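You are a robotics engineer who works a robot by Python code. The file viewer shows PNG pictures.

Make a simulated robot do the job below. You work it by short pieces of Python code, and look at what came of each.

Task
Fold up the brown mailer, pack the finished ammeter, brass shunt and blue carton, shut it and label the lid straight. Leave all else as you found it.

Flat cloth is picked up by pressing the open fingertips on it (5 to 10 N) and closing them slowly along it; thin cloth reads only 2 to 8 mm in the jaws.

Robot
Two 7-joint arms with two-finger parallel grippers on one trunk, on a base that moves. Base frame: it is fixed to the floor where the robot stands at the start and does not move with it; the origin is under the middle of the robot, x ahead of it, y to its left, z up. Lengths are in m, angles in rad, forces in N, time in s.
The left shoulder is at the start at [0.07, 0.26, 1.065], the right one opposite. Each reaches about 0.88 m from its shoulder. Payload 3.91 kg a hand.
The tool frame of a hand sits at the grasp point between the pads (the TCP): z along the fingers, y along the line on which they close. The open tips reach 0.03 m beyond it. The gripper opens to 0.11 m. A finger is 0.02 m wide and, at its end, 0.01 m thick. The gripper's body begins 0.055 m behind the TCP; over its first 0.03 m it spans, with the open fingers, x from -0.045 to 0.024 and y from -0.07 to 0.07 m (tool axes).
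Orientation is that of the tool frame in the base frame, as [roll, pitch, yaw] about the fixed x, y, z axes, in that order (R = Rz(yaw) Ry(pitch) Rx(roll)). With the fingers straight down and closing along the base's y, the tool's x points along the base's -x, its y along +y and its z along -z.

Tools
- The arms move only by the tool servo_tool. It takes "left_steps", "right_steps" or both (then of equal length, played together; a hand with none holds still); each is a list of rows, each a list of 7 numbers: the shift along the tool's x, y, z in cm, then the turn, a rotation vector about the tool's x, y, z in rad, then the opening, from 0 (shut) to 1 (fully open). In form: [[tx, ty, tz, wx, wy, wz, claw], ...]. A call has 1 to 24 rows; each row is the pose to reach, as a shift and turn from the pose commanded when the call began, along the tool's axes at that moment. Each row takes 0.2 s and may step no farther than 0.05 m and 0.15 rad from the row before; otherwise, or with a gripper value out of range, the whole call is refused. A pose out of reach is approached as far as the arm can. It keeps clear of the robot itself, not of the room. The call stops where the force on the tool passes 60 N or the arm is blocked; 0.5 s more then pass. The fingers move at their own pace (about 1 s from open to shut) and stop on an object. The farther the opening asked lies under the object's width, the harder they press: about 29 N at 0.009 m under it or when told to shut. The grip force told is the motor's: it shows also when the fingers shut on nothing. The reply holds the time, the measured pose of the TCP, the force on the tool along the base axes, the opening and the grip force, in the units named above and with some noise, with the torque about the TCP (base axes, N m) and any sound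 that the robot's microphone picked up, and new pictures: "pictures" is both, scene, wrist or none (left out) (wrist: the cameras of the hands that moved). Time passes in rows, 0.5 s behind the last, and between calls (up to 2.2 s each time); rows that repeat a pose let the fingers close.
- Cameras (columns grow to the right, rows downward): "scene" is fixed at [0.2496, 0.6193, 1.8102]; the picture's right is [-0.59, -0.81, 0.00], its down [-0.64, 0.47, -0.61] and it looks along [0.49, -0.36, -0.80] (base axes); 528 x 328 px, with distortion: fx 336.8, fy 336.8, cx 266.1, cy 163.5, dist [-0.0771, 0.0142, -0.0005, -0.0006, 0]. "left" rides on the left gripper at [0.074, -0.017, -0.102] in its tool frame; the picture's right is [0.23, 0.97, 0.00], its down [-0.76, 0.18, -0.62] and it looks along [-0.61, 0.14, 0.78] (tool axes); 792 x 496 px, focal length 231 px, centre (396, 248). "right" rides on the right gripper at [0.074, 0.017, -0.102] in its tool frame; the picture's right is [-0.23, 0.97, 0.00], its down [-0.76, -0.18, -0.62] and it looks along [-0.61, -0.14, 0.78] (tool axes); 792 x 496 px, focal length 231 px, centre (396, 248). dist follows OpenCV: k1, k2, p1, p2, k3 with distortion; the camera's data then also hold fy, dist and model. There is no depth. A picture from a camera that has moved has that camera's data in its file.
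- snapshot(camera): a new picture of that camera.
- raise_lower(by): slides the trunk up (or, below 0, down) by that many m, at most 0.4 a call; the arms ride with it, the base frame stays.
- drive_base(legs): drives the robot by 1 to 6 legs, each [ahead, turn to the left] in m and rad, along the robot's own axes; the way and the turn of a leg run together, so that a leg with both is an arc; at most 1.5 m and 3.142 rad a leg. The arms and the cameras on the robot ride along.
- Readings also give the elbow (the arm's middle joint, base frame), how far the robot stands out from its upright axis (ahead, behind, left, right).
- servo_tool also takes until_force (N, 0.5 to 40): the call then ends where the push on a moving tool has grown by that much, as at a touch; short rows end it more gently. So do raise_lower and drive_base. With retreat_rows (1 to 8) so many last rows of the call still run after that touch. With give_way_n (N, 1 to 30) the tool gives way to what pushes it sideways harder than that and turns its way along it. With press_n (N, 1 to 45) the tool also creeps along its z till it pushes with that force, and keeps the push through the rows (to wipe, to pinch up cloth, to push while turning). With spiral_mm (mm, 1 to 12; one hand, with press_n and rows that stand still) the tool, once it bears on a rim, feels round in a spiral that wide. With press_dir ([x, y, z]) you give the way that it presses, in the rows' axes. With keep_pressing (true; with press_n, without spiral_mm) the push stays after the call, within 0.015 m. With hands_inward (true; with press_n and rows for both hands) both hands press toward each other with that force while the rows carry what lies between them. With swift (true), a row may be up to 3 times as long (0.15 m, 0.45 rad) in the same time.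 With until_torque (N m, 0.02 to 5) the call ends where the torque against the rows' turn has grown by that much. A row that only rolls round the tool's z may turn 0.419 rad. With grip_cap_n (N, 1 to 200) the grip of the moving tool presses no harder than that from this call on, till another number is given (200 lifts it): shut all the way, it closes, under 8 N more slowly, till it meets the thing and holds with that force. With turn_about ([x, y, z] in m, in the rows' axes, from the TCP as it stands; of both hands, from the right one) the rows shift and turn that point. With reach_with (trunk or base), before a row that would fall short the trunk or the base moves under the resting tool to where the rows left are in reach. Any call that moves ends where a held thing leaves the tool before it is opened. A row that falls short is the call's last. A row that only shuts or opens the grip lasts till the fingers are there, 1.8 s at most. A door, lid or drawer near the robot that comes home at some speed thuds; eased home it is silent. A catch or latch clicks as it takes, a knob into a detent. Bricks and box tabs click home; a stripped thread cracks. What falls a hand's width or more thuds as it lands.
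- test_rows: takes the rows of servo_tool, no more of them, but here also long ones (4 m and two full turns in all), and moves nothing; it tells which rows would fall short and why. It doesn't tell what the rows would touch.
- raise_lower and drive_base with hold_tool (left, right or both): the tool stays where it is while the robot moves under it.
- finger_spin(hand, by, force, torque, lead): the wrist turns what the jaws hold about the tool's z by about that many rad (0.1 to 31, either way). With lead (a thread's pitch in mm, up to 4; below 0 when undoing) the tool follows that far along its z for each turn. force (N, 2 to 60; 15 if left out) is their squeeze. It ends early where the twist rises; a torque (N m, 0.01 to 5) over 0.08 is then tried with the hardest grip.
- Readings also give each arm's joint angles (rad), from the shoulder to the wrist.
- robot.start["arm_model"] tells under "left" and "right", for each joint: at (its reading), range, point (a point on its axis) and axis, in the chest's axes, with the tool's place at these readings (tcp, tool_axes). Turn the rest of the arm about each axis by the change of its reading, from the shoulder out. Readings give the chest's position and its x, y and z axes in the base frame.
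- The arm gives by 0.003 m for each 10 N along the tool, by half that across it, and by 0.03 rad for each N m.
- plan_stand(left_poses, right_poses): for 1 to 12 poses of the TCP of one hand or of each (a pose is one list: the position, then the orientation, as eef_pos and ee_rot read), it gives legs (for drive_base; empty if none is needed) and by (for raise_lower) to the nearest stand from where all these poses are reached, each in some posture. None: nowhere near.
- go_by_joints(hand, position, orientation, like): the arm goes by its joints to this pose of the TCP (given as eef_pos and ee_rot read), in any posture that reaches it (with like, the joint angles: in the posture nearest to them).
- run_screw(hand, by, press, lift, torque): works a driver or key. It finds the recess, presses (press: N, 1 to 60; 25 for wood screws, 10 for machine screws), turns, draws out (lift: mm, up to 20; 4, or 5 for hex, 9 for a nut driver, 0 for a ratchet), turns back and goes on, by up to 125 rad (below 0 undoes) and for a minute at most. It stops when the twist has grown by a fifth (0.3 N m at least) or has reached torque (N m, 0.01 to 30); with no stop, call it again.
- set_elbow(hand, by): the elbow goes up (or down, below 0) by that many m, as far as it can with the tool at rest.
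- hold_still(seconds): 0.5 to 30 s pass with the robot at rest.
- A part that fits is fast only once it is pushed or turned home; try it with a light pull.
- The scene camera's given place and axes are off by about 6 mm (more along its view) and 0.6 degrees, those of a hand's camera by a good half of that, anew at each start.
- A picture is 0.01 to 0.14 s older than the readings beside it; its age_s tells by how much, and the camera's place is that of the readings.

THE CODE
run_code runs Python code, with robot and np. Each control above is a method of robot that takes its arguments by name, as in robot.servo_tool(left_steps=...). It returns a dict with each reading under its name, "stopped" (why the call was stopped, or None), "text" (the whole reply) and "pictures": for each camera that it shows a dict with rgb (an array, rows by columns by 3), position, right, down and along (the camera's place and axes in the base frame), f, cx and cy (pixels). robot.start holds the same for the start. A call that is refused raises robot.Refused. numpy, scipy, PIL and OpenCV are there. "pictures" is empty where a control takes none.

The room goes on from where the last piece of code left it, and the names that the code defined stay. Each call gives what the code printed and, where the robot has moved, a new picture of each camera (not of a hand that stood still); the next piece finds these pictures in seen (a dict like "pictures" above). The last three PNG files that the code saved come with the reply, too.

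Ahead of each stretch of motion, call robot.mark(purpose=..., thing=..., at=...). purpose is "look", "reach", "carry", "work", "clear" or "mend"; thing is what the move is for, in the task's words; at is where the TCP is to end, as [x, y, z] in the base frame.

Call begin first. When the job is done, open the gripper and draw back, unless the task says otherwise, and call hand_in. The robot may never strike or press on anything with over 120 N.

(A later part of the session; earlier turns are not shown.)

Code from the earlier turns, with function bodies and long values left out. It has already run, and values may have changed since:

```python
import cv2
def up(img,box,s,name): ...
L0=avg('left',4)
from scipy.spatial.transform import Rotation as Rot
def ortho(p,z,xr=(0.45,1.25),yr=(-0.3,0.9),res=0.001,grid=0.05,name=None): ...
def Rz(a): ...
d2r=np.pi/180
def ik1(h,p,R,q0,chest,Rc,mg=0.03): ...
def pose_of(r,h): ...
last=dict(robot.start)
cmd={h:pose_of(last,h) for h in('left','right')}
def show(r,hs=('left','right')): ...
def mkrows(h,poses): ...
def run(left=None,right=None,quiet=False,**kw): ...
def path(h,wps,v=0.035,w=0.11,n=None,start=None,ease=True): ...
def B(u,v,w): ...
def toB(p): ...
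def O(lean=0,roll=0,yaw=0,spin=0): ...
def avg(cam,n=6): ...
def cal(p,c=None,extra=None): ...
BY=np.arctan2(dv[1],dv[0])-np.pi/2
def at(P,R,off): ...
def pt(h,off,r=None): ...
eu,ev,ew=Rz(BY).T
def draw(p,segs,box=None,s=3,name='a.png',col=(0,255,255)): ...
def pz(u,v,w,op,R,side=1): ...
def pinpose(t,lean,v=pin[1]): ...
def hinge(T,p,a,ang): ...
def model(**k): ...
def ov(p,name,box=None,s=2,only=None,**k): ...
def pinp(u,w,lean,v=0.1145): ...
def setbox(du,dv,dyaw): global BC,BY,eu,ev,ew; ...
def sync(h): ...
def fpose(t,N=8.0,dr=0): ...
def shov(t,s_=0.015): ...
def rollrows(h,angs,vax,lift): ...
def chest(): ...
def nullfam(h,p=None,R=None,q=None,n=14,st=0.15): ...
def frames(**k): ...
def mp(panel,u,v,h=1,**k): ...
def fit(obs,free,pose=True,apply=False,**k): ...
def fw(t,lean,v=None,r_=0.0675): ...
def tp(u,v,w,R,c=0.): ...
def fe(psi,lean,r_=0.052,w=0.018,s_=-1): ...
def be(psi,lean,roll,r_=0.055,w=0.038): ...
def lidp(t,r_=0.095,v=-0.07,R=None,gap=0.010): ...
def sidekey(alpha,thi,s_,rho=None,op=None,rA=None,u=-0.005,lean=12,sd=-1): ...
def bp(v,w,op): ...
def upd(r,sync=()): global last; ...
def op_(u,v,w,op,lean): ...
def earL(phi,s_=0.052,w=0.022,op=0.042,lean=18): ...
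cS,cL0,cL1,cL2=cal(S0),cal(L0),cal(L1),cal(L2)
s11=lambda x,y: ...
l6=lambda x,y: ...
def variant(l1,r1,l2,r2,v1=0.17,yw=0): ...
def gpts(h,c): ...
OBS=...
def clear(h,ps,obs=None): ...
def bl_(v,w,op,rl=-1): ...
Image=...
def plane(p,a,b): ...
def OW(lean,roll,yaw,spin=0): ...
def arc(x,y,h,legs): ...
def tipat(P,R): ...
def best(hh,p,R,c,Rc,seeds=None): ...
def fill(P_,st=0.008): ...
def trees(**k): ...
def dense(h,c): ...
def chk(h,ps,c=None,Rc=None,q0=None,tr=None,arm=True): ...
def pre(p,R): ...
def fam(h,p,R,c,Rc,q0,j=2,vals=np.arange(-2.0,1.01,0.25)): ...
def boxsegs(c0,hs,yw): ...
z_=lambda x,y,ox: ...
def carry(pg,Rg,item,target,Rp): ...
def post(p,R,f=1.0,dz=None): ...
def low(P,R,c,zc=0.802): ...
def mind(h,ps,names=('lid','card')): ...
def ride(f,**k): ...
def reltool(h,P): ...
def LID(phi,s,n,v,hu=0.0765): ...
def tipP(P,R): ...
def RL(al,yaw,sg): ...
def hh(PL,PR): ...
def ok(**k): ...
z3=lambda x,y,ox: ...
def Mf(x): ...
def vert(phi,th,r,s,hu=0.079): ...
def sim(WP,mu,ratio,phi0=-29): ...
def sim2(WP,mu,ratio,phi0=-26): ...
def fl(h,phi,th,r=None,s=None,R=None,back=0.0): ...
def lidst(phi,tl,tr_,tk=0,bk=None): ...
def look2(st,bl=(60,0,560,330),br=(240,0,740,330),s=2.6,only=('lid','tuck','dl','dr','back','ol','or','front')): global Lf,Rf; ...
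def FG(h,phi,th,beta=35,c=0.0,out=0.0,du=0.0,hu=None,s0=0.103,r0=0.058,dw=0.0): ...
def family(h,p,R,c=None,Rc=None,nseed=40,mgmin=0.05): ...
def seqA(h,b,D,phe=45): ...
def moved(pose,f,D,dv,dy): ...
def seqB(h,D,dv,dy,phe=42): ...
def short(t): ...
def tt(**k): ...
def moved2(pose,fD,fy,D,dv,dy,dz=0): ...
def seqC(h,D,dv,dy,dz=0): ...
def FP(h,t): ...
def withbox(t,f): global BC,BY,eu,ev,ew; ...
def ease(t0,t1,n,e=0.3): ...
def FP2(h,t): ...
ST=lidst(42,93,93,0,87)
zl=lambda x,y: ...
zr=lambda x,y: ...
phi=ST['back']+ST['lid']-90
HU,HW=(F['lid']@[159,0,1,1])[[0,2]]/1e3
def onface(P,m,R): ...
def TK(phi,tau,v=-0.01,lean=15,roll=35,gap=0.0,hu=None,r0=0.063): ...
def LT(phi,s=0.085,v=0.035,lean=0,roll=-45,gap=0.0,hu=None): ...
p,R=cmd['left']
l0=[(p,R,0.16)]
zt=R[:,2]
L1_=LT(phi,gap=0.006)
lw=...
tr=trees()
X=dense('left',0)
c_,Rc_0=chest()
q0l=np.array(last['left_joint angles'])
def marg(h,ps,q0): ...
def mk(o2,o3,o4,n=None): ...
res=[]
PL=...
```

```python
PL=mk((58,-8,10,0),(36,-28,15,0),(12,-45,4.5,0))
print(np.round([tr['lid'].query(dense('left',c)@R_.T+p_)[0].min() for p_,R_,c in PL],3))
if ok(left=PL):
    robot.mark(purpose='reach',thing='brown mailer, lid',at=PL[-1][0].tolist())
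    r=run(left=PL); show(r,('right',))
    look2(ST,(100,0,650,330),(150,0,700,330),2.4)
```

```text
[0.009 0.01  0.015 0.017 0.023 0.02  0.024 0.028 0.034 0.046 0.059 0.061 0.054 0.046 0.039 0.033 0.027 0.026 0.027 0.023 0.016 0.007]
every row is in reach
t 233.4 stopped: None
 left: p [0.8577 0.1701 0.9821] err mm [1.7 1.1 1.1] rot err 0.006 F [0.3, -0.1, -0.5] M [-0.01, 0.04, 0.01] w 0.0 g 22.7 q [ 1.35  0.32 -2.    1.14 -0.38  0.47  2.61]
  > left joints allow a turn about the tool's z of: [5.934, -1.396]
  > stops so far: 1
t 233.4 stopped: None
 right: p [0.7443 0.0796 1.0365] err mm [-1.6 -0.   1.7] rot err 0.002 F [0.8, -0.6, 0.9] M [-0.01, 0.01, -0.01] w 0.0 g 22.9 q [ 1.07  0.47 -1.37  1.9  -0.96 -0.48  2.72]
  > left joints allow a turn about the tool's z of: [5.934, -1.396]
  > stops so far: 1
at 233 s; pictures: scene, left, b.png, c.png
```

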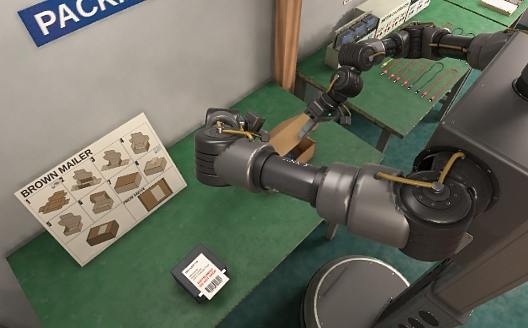

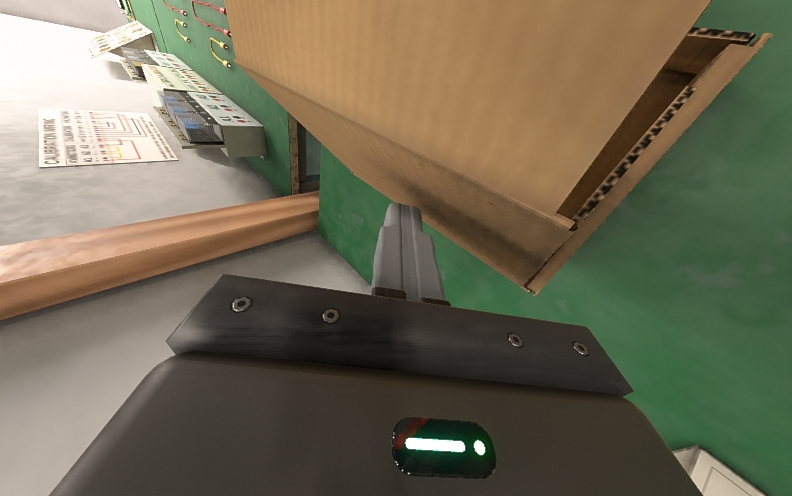

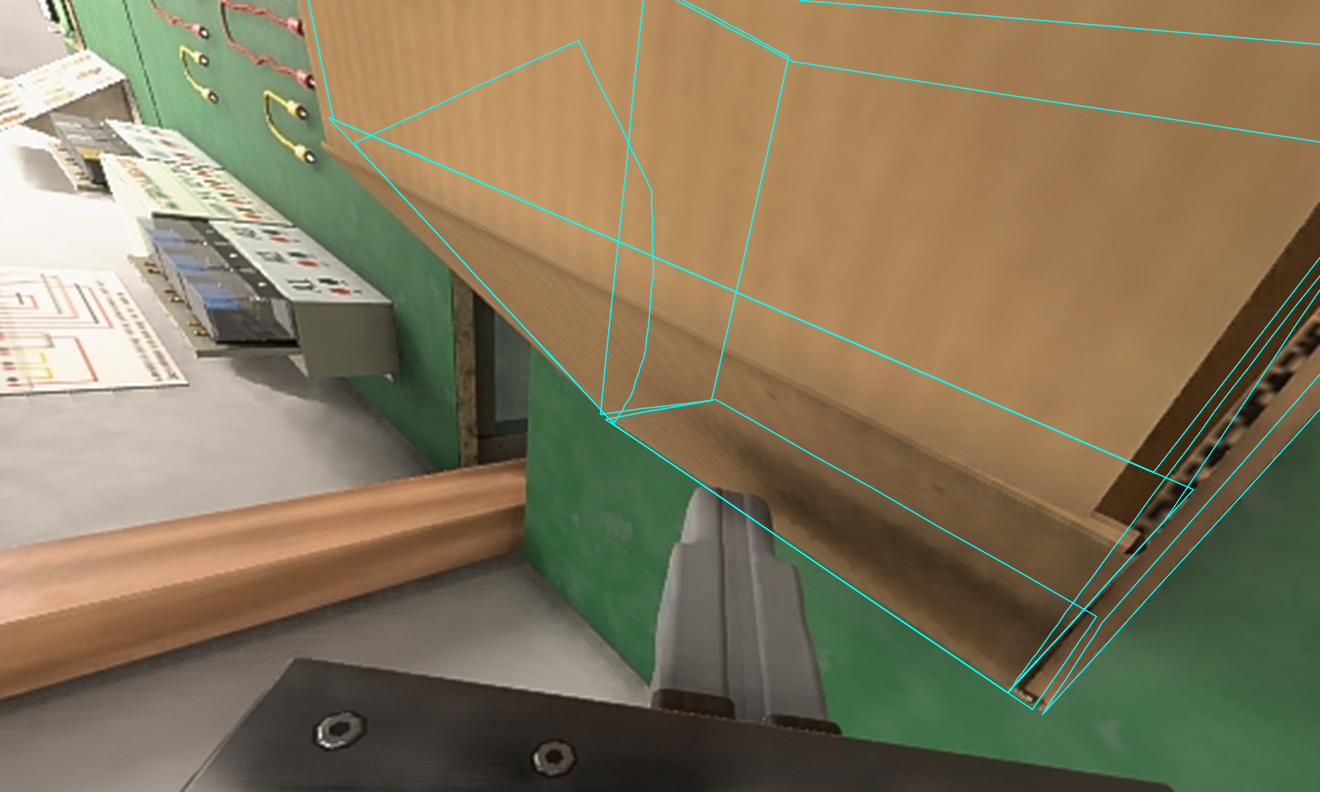

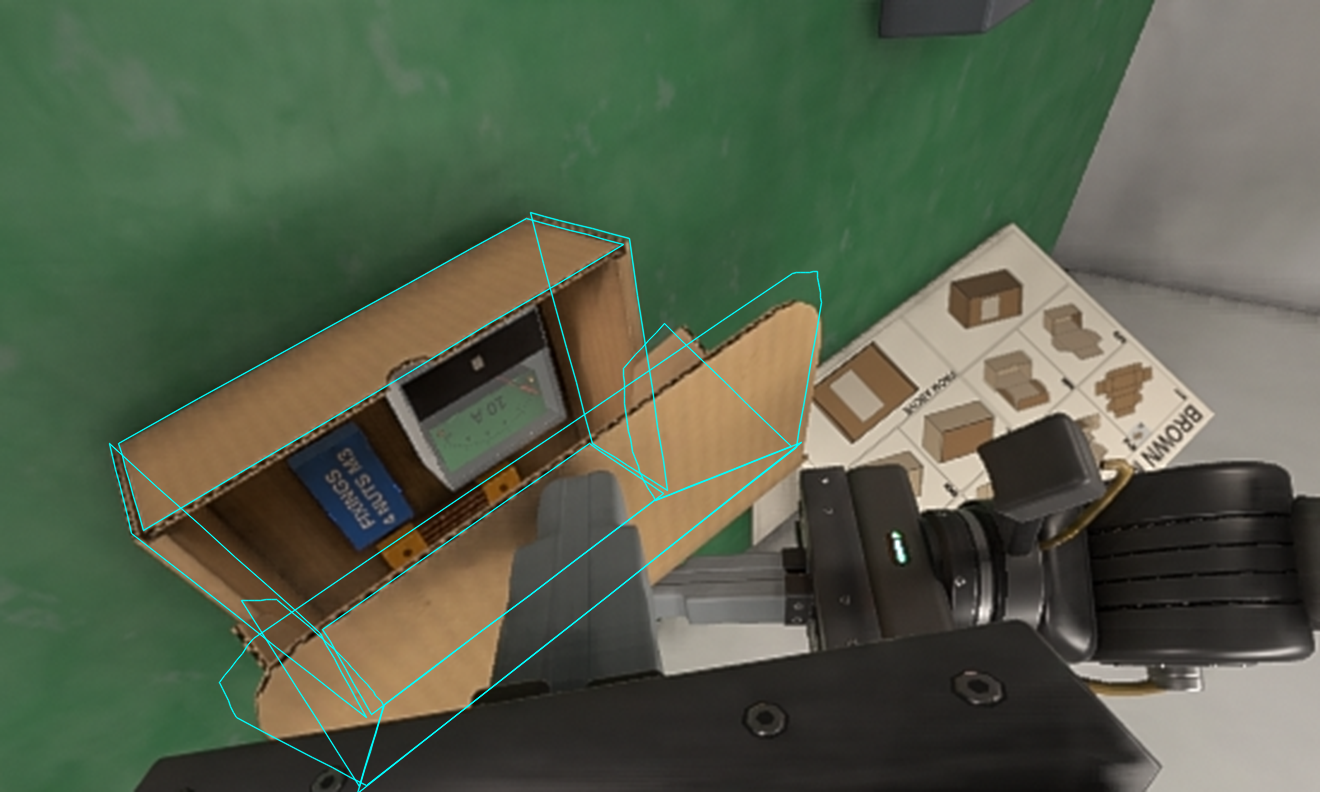

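```python
el=pose_of(last,'left')[0]-cmd['left'][0]; er=pose_of(last,'right')[0]-cmd['right'][0]
def LTe(*a,**k): p,R,c=LT(*a,**k); return (p-el,R,c)
S2=[(41,45,.003),(42,52,0.0),(42.5,62,-.0005),(43,72,-.001),(44,82,-.001),(45,91,-.0015),(46.5,100,-.002),(48,108,-.002),(50,114,-.002),(52,118,-.002),(53,119,-.002)]
def ln(t): return float(np.interp(t,[43,119],[14,21]))
PL=[LTe(f,gap=g) for f,t,g in S2]; PR=[TK(f,t,lean=ln(t),r0=0.069) for f,t,g in S2]
print(hh(PL,PR)); print([np.round(toB(x[0]),3).tolist() for x in [cmd['right']]+PR])
if ok(left=PL,right=PR):
    robot.mark(purpose='work',thing='brown mailer, tuck flap',at=PR[-1][0].tolist())
    r=run(left=PL,right=PR)
    look2(lidst(53,90,90,112,88),(200,0,792,360),(100,0,650,330),2.2)
```

```text
[0.095 0.094 0.088 0.085 0.081 0.076 0.071 0.067 0.063 0.06  0.06 ]
[[-0.086, -0.021, 0.233], [-0.085, -0.02, 0.232], [-0.087, -0.02, 0.221], [-0.088, -0.017, 0.208], [-0.086, -0.017, 0.197], [-0.084, -0.017, 0.186], [-0.081, -0.017, 0.177], [-0.077, -0.017, 0.168], [-0.072, -0.016, 0.16], [-0.069, -0.016, 0.153], [-0.067, -0.016, 0.147], [-0.067, -0.016, 0.145]]
every row is in reach
t 235.9 stopped: None
 left: p [0.8381 0.166  0.9653] err mm [0.2 1.  2.3] rot err 0.005 F [3.4, -0.9, 2.2] M [-0.07, -0.06, 0.07] w 0.0 g 23.0 q [ 1.32  0.33 -2.02  1.19 -0.33  0.42  2.62]
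 right: p [0.7608 0.0864 0.9498] err mm [-3.4 -0.8  2.7] rot err 0.006 F [-3.5, -1.1, 1.2] M [0.02, 0.04, 0.05] w 0.0 g 23.1 q [ 0.88  0.44 -1.41  1.72 -0.63 -0.59  2.35]
  > left joints allow a turn about the tool's z of: [5.934, -1.396]
  > right joints allow a turn about the tool's z of: [1.396, -5.934]
  > stops so far: 1
at 236 s; pictures: scene, right, left, b.png, c.png
```

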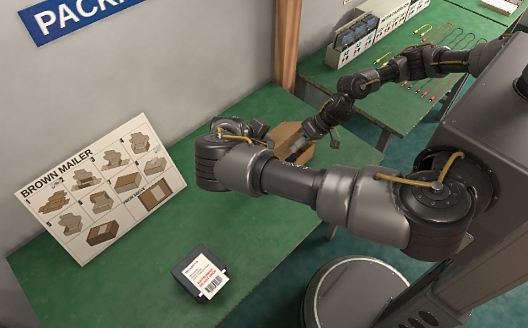

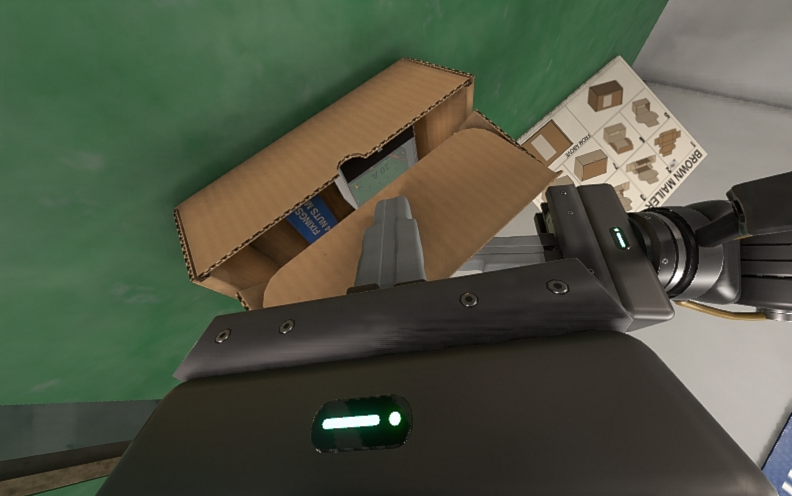

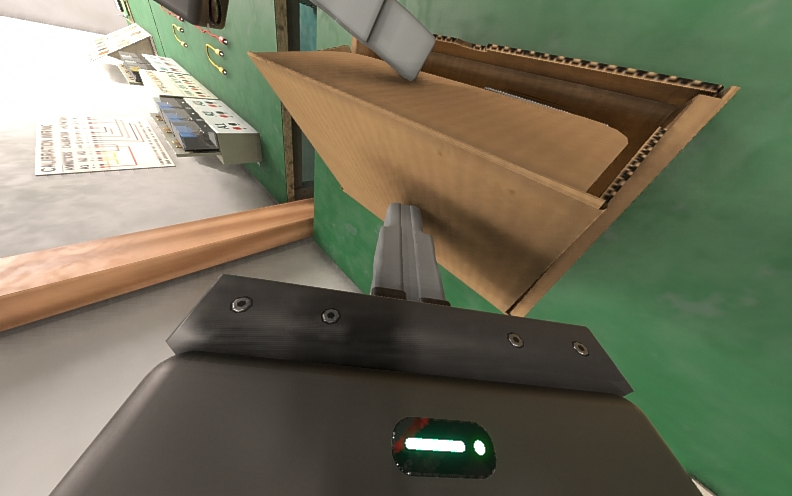

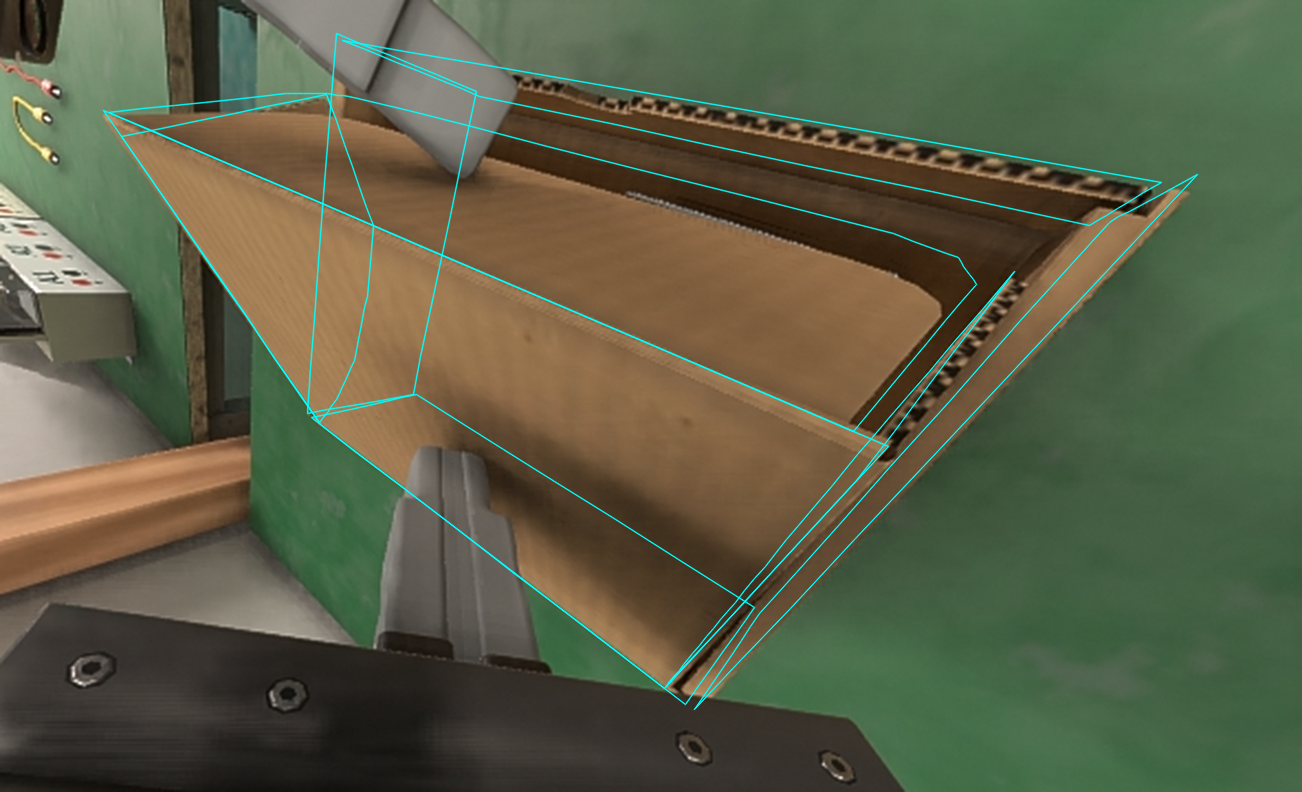

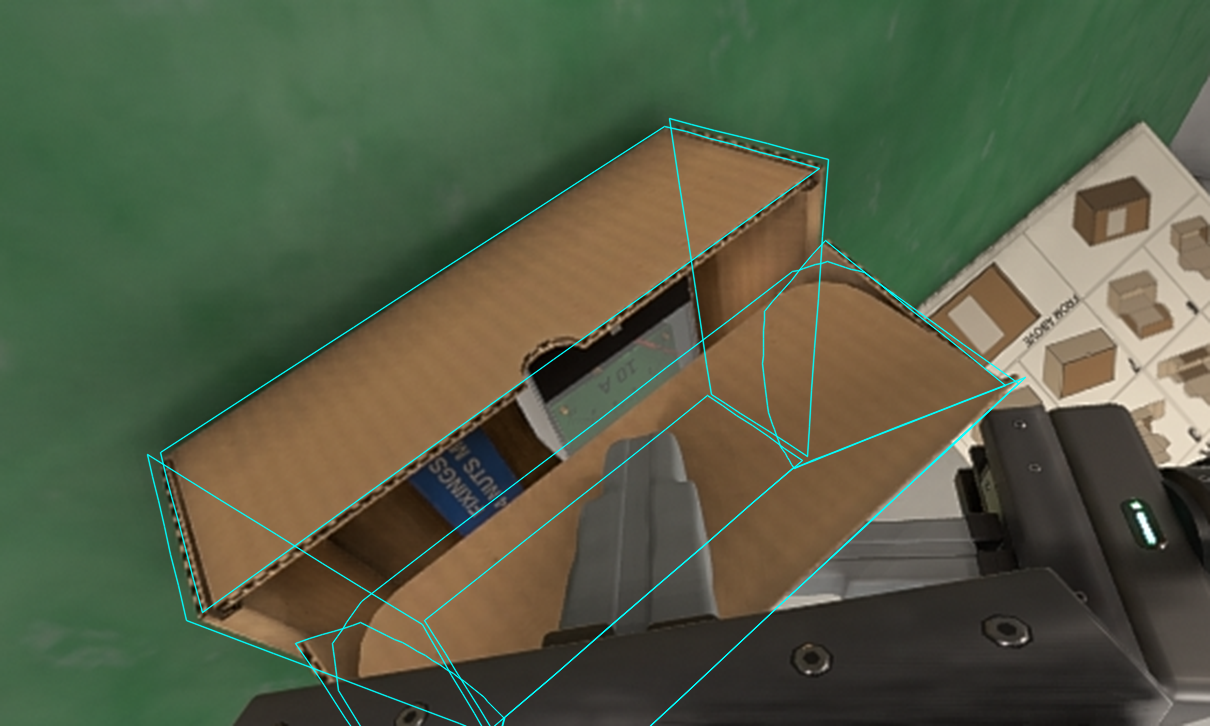

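```python
S3=[(55,118),(58,117),(61,115),(64,113),(66.5,111),(68,109)]
PL=[LTe(f,gap=-0.002,lean=(f-53)*0.3,roll=-45+(f-53)*0.3) for f,t in S3]; PR=[TK(f,t,lean=20,r0=0.069) for f,t in S3]
tr=trees(); print(hh(PL,PR),[round(tr['walls'].query(dense('right',0)@R_.T+p_+er)[0].min(),3) for p_,R_,c in PR])
if ok(left=PL,right=PR):
    robot.mark(purpose='work',thing='brown mailer, tuck flap into the box',at=PR[-1][0].tolist())
    r=run(left=PL,right=PR)
    look2(lidst(68,90,90,108,88),(200,0,792,360),(100,0,650,330),2.2)
```

```text
[0.06  0.058 0.057 0.056 0.056 0.056] [np.float64(0.028), np.float64(0.021), np.float64(0.014), np.float64(0.007), np.float64(0.004), np.float64(0.006)]
every row is in reach
t 237.4 stopped: None
 left: p [0.825  0.162  0.9487] err mm [-0.   1.   3.5] rot err 0.003 F [2.5, -1.5, 2.7] M [-0.08, -0.04, 0.12] w 0.0 g 23.0 q [ 1.32  0.34 -2.03  1.3  -0.34  0.22  2.63]
 right: p [0.7464 0.0844 0.9145] err mm [-3.7 -0.1  2. ] rot err 0.007 F [-2.5, -0.6, 0.5] M [0.03, 0.05, 0.06] w 0.0 g 22.7 q [ 0.83  0.44 -1.46  1.67 -0.55 -0.57  2.28]
  > left joints allow a turn about the tool's z of: [5.934, -1.396]
  > right joints allow a turn about the tool's z of: [1.571, -5.934]
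  > stops so far: 1
at 237 s; pictures: scene, right, left, b.png, c.png
```

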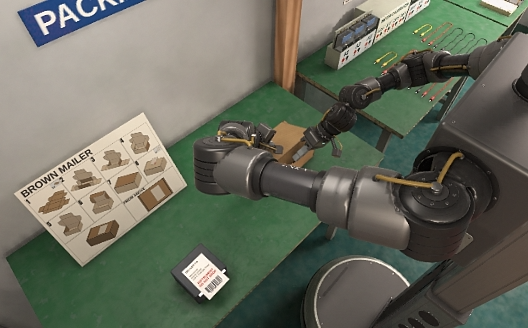

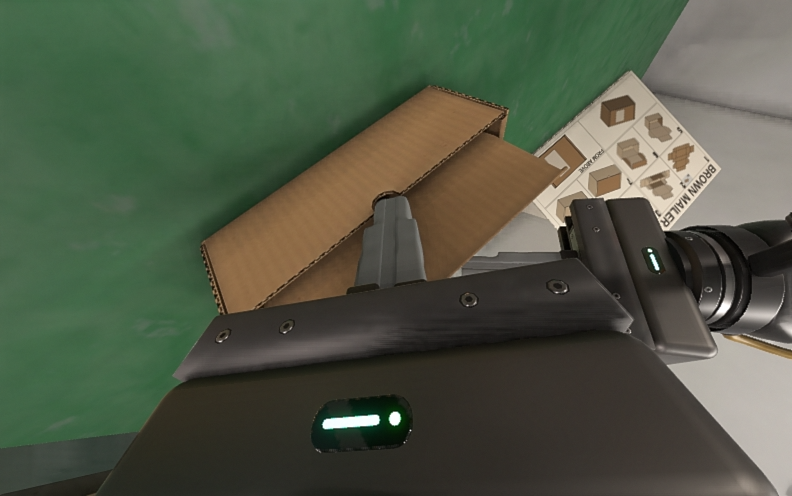

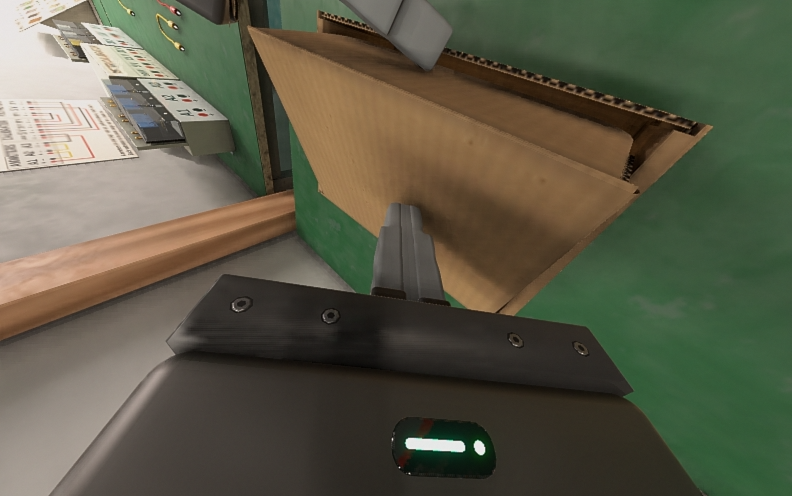

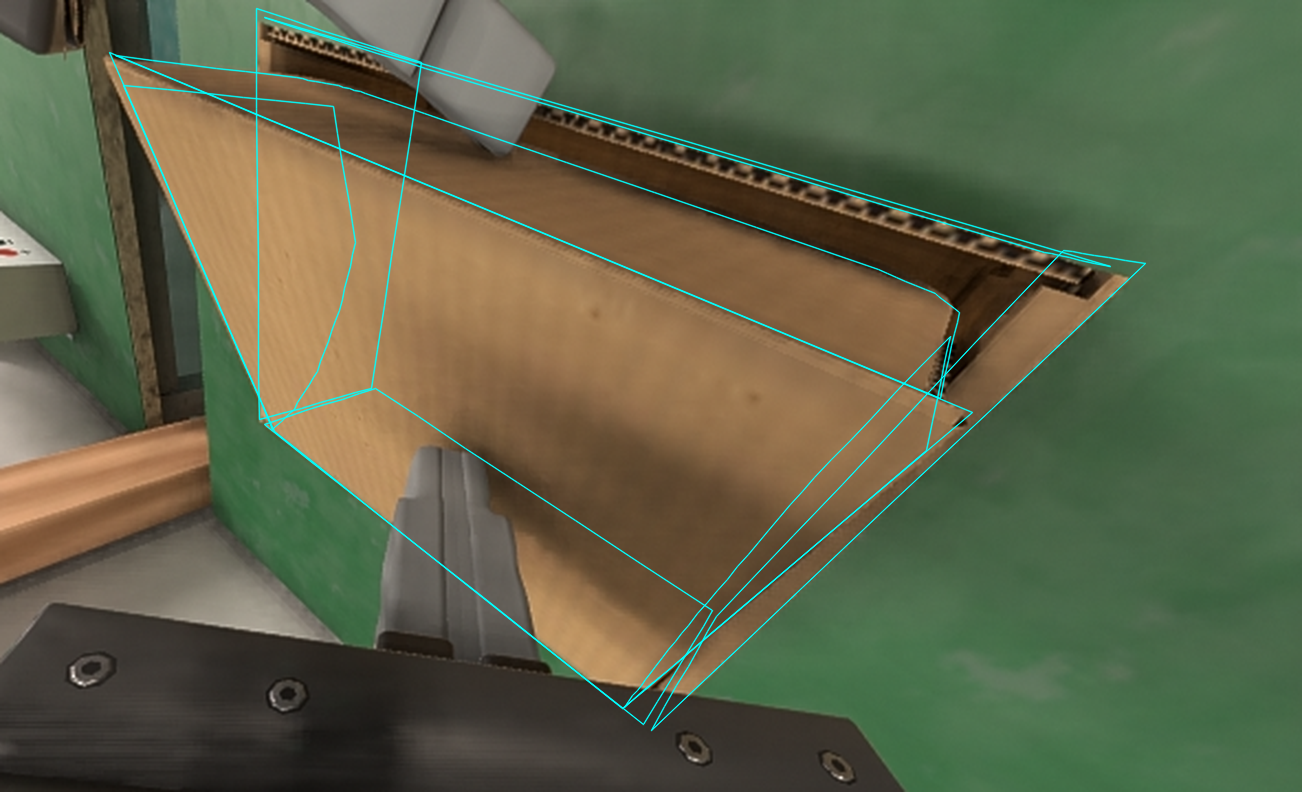

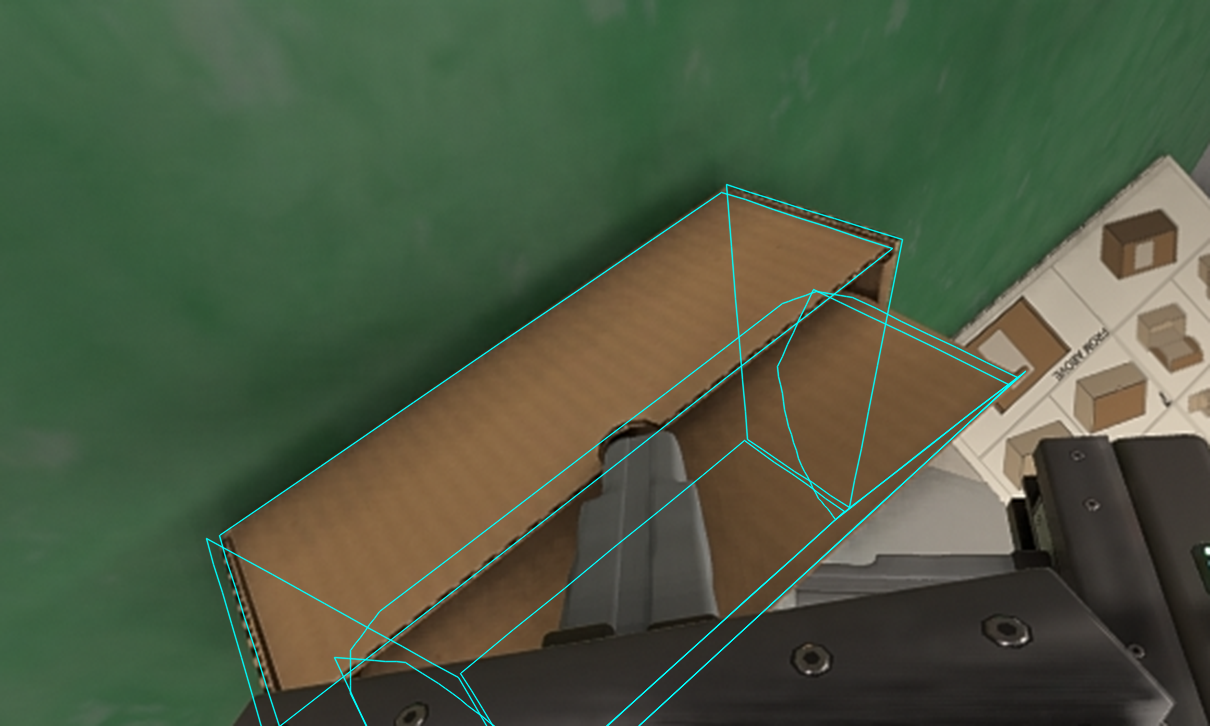

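```python
p,R=cmd['right']
Rv=O(18,32); Rview=(B(-0.015,-0.135,0.215),Rv,0.0)
PR=[(p-0.008*eu+0.002*ew,R,0),(p-0.018*eu+0.008*ew,R,0)]; PR+=path('right',[(p-0.028*eu-0.02*ev+0.04*ew,R,0),Rview],start=PR[-1],n=9)
fs=[68,68.5,70,73,77,81,84.5,87.5,89.5,91,91.5]
PL=[LTe(f,gap=-0.002,lean=(f-53)*0.3,roll=-45+(f-53)*0.3,hu=HU+0.001) for f in fs]
print(hh(PL,PR))
if ok(left=PL,right=PR):
    robot.mark(purpose='work',thing='brown mailer, lid',at=PL[-1][0].tolist())
    r=run(left=PL,right=PR)
    look2(lidst(90,90,90,90,88),(200,0,792,360),(250,0,792,330),2.2,only=('lid','back','ol','or','front'))
```

```text
[0.062 0.067 0.072 0.078 0.087 0.093 0.09  0.096 0.107 0.118 0.13 ]
every row is in reach
t 240.0 stopped: None
 left: p [0.8166 0.1584 0.9157] err mm [0.1 2.1 2.8] rot err 0.007 F [-1.0, -0.6, 2.8] M [-0.03, 0.02, -0.01] w 0.0 g 22.7 q [ 1.26  0.32 -2.01  1.36 -0.38 -0.06  2.62]
 right: p [ 0.8344 -0.0217  1.0206] err mm [-1.4 -0.8  3.3] rot err 0.004 F [0.2, -0.2, -1.0] M [-0.02, 0.02, -0.01] w 0.0 g 22.4 q [ 1.08  0.67 -1.34  1.74 -0.88 -0.32  2.44]
  > left joints allow a turn about the tool's z of: [5.934, -1.745]
  > right joints allow a turn about the tool's z of: [0.698, -5.76]
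  > stops so far: 1
at 240 s; pictures: scene, right, left, b.png, c.png
```

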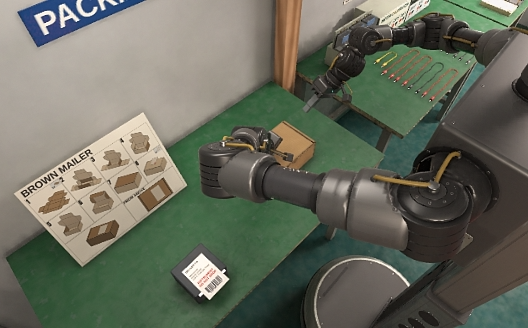

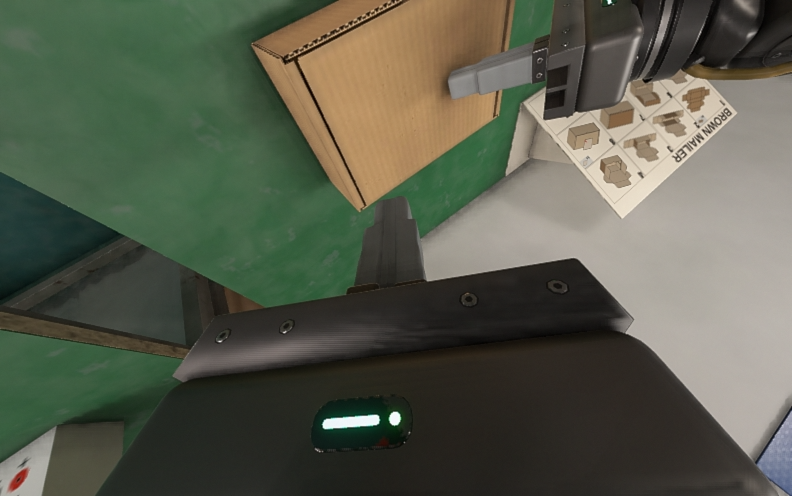

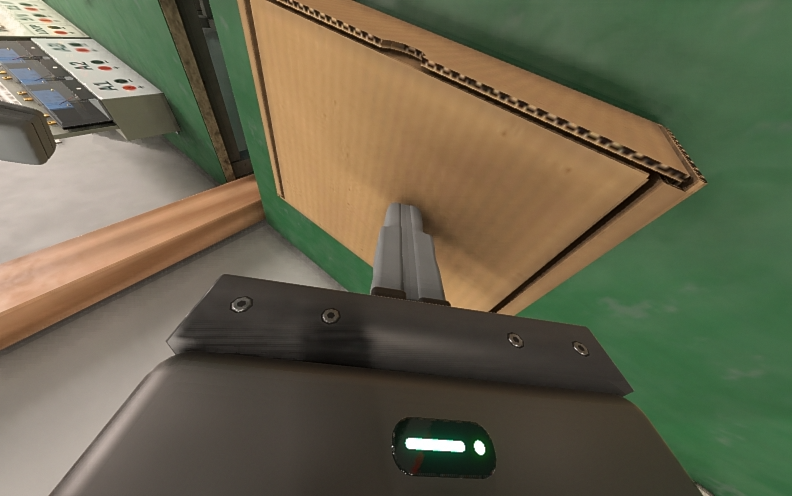

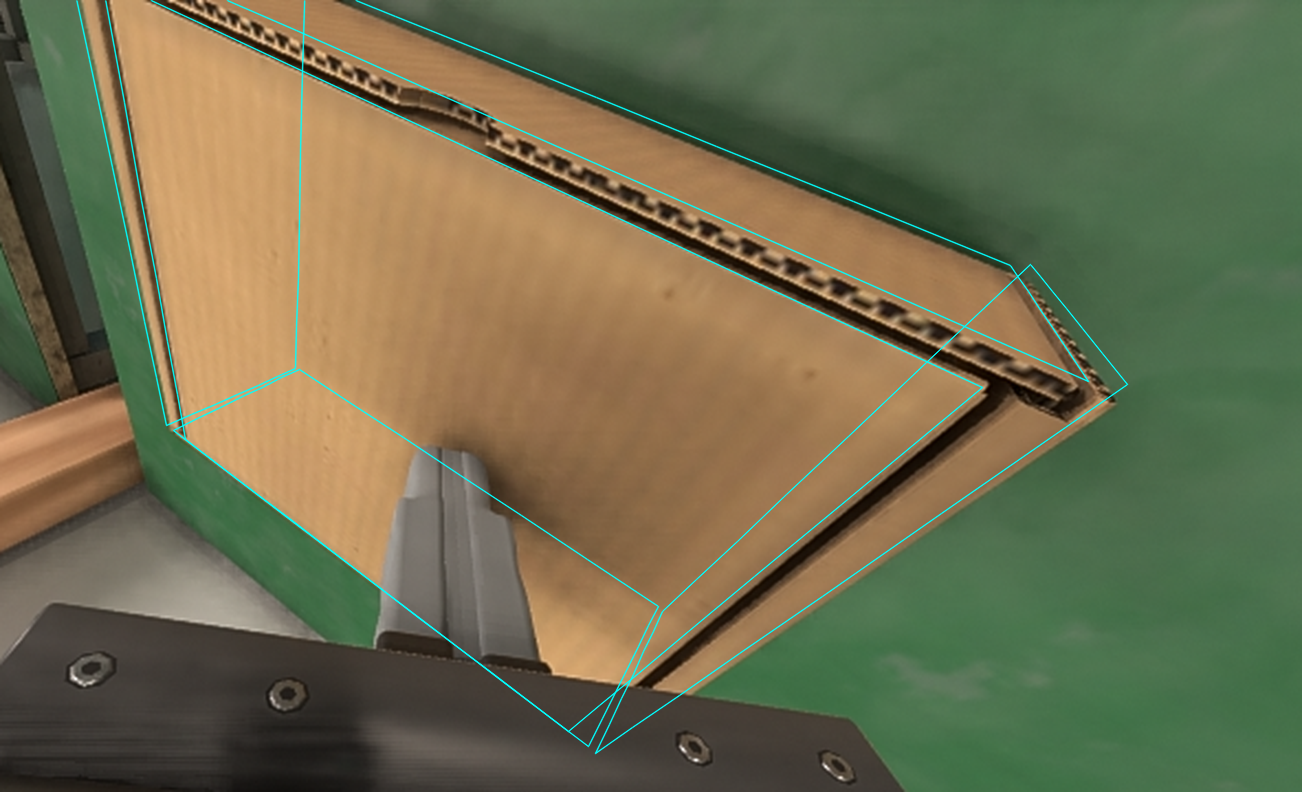

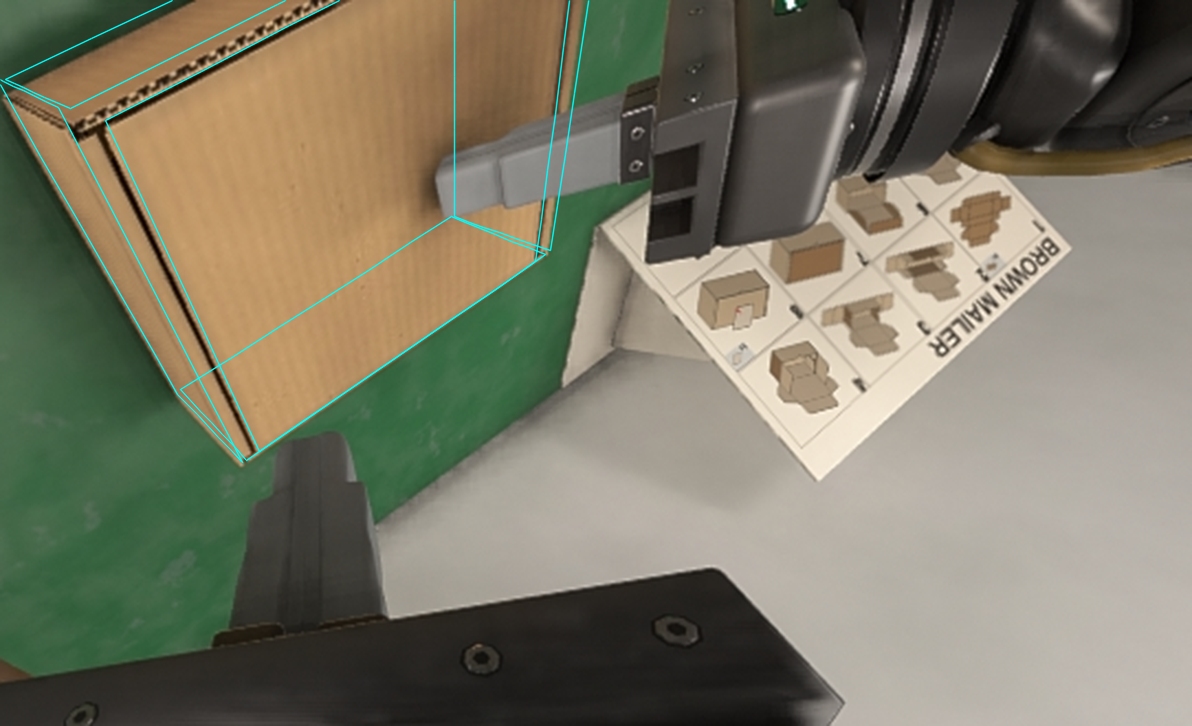

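```python
sc=avg('scene',8); csc=cal(sc)
a=cv2.resize(sc['rgb'][235:310,163:240],None,fx=10,fy=10,interpolation=cv2.INTER_LANCZOS4)
b=cv2.resize(L0['rgb'][235:310,360:445],None,fx=10,fy=10,interpolation=cv2.INTER_LANCZOS4)
Image.fromarray(np.hstack([a,b])).save('/tmp/a.png')
o1=ortho(csc,0.875,(0.50,0.70),(0.47,0.65),res=0.00025,grid=0.02); o2=ortho(cL0,0.875,(0.50,0.70),(0.47,0.65),res=0.00025,grid=0.02)
Image.fromarray(np.hstack([o1,o2])).save('/tmp/b.png'); print(OBS)
```

```text
{'disp': (array([0.626, 0.561, 0.836]), array([0.055, 0.058, 0.038]), 11.5), 'label': (array([0.595, 0.557, 0.874]), array([0.058, 0.039, 0.002]), 11.9), 'meter': (array([0.7341, 0.1625, 0.8243]), array([0.034, 0.043, 0.021]), np.float64(-0.41455550849620476))}
at 240 s; pictures: a.png, b.png
```

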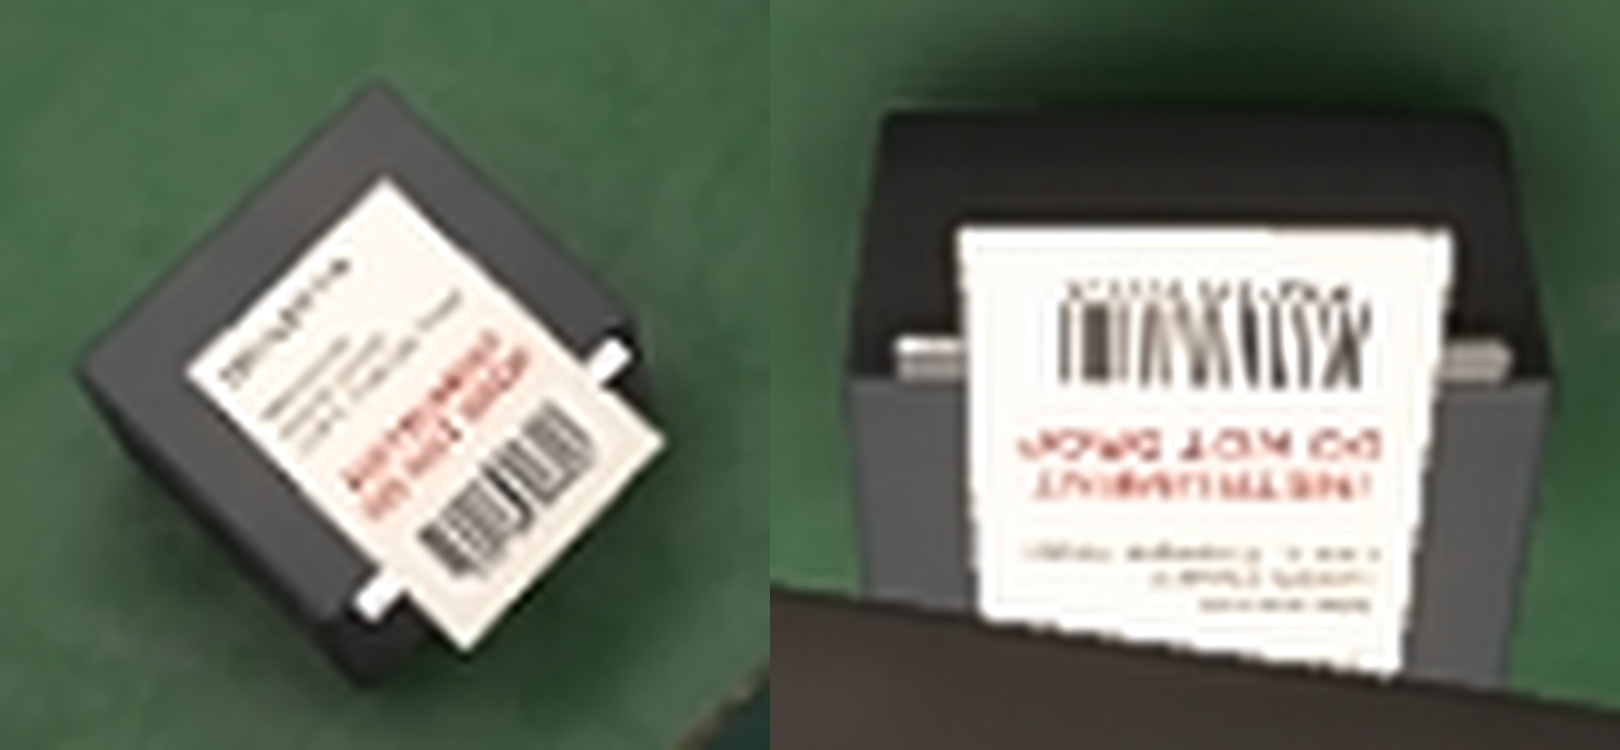

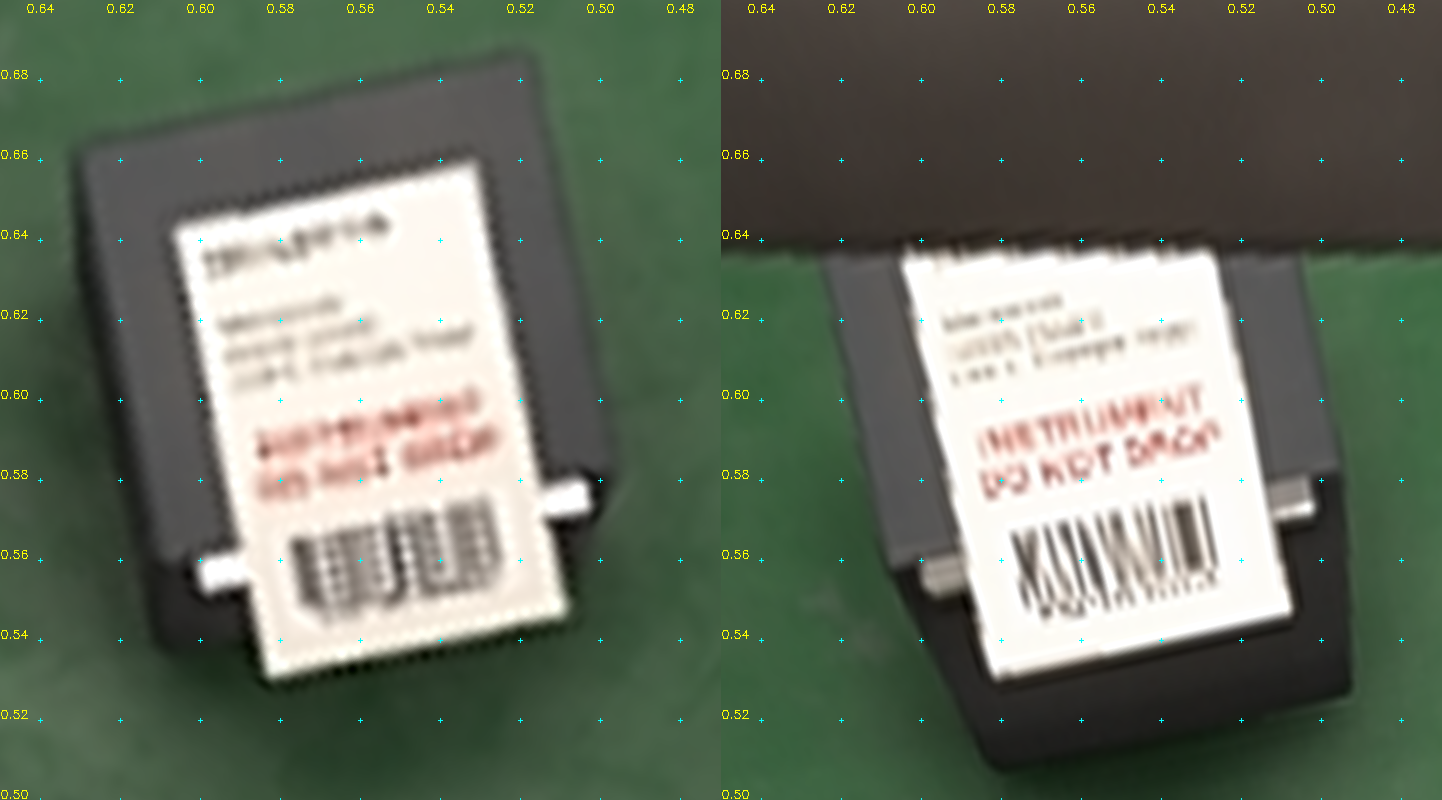

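```python
OBS.pop('meter',None); ST=lidst(90,90,90,90,88)
LN=np.array([0.538,0.5453,0.875]); lyaw=12.0; ld=Rz(lyaw*d2r)@[1,0,0]
p,R=cmd['left']
def slerp(Ra,Rb,f): return (Rot.from_matrix(Ra)*Rot.from_rotvec(f*(Rot.from_matrix(Ra).inv()*Rot.from_matrix(Rb)).as_rotvec())).as_matrix()
def labway(sg,f1=0.35,f2=0.75):
    Rg=RL(0,lyaw,sg); pg=tipP(LN+0.015*ld,Rg); Rput=RL(8,BY/d2r,sg); put=tipP(B(-0.042,-0.019,0.102),Rput)
    W=[(p+[0,0.005,0.04],R,0),(np.array([0.70,0.33,1.02]),slerp(R,Rg,f1),0.1),(np.array([0.53,0.48,0.97]),slerp(R,Rg,f2),0.25),(pg-0.075*ld+[0,0,0.02],Rg,0.25),(pg-0.04*ld,Rg,0.25)]
    W2=[(pg,Rg,0.25),(pg+[0,0,0.05],Rg,0),(np.array([0.62,0.33,0.97]),slerp(Rg,Rput,0.5),0),(put+[0,0,0.04],Rput,0),(put,Rput,0)]
    return W,W2
for sg in (1,-1):
    W,W2=labway(sg); print(sg,robot.test_rows(left_steps=[[float(v) for v in row] for row in mkrows('left',W+W2)])['text'])
    for nm,x in (('pick',W2[0]),('put',W2[-1])):
        F_=family('left',*x[:2]); print('  ',nm,' | '.join('j3 %.1f z%.2f j5 %.1f j6 %.1f j7 %.1f'%(q[2],e[2],q[4],q[5],q[6]) for q,e in F_[::2]))
```

```text
1 left hand would fall short: row 3, 4, 5, 10 (row 3: the arm can't take that pose from this posture; short by 0.161 m and 0.646 rad; another posture of the arm reaches the last pose; with reach_with the robot looks for a place from which the rows are in reach)
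   pick j3 -1.2 z1.10 j5 1.4 j6 0.2 j7 -0.4 | j3 -0.6 z1.10 j5 1.0 j6 0.4 j7 -0.7 | j3 -0.0 z1.07 j5 0.3 j6 0.6 j7 -1.0 | j3 0.6 z1.04 j5 -0.5 j6 0.6 j7 -1.5 | j3 1.2 z1.01 j5 -1.2 j6 0.3 j7 -1.9
   put j3 -2.4 z1.18 j5 -0.7 j6 -1.7 j7 1.5 | j3 -1.5 z1.04 j5 1.3 j6 -0.4 j7 -1.1 | j3 -0.9 z1.03 j5 0.9 j6 0.1 j7 -1.5
-1 left hand would fall short: row 10 (row 10: the arm would meet the robot's body; short by 0.01 m and 0.0 rad; another posture of the arm reaches the last pose; with reach_with the robot looks for a place from which the rows are in reach)
   pick j3 -1.2 z1.10 j5 1.4 j6 0.2 j7 2.7 | j3 -0.6 z1.10 j5 1.0 j6 0.4 j7 2.5 | j3 0.0 z1.07 j5 0.3 j6 0.6 j7 2.1 | j3 0.6 z1.04 j5 -0.5 j6 0.6 j7 1.6 | j3 1.2 z1.01 j5 -1.2 j6 0.3 j7 1.2
   put j3 -2.4 z1.18 j5 -0.7 j6 -1.7 j7 -1.6 | j3 -1.5 z1.04 j5 1.3 j6 -0.4 j7 2.0 | j3 -0.9 z1.03 j5 0.9 j6 0.1 j7 1.7
at 240 s; pictures: scene
```

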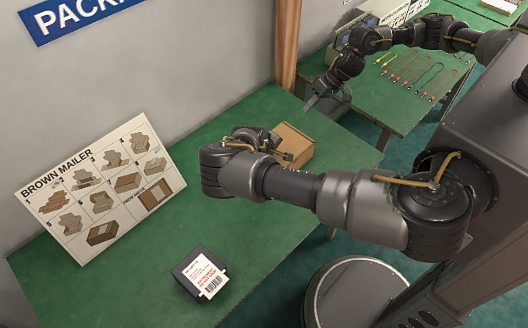

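```python
def labway(gam,al=8,f1=0.35,f2=0.78):
    Rg=RL(0,lyaw+gam,-1); pg=tipP(LN+0.0125*ld,Rg); zt=Rg[:,2]
    Q=Rz(BY)@Rot.from_rotvec([0,al*d2r,0]).as_matrix()@Rz(-lyaw*d2r); Rput=Q@Rg; put=B(-0.0545,-0.019,0.103)+Q@(pg-LN)
    W=[(p+[0,0.005,0.04],R,0),(np.array([0.70,0.34,1.01]),slerp(R,Rg,f1),0.1),(np.array([0.535,0.50,0.955]),slerp(R,Rg,f2),0.25),(pg-0.07*zt+[0,0,0.02],Rg,0.25),(pg-0.045*zt,Rg,0.25)]
    W2=[(pg,Rg,0.25),(pg+[0,0,0.05],Rg,0),(np.array([0.62,0.33,0.97]),slerp(Rg,Rput,0.5),0),(put+[0,0,0.04],Rput,0),(put,Rput,0),(put-0.05*Rput[:,2],Rput,0.2)]
    return W,W2
for gam in (0,-10,-20,-30):
    W,W2=labway(gam); print(gam,tt(left=W+W2))
W,W2=labway(-20); PL=path('left',W); print(len(PL)); chk('left',PL,arm=False); print(tt(left=PL[:24]))
```

```text
0 ['l r10 0.01/0.0']
-10 OK
-20 OK
-30 OK
22
left {'table': (0.013, 21), 'lid': (0.018, 0), 'walls': (0.055, 0), 'disp': (0.056, 15), 'label': (0.028, 21)}
OK
at 240 s; pictures: scene
```

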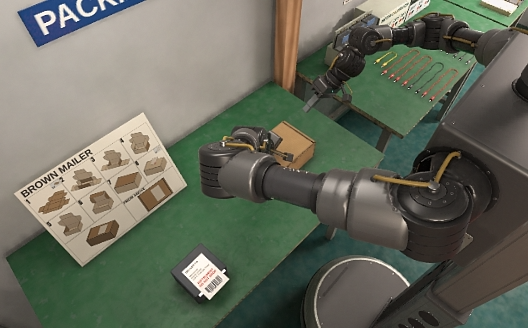

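```python
GAM=-15
W,W2=labway(GAM); PL=path('left',W); print(len(PL))
if ok(left=PL):
    robot.mark(purpose='reach',thing='label',at=PL[-1][0].tolist())
    r=run(left=PL)
    Ll=avg('left',6); Rl=avg('right',6); sc=avg('scene',4)
    up(Ll['rgb'],(290,100,520,310),5,'/tmp/a.png')
    ov(Rl,'/tmp/b.png',(230,0,550,230),4,only=('lid','back','ol','or','front'),**ST)
```

```text
22
every row is in reach
t 244.9 stopped: None
 left: p [0.4769 0.5536 0.8789] err mm [0.9 1.8 3.9] rot err 0.005 F [-0.4, -0.4, 0.4] M [0.03, 0.02, 0.02] w 0.0271 g 0.2 q [-0.28  0.83 -1.06  1.08  1.33  0.52  2.88]
  > left joints allow a turn about the tool's z of: [5.934, -1.745]
  > stops so far: 1
at 245 s; pictures: scene, left, a.png, b.png
```

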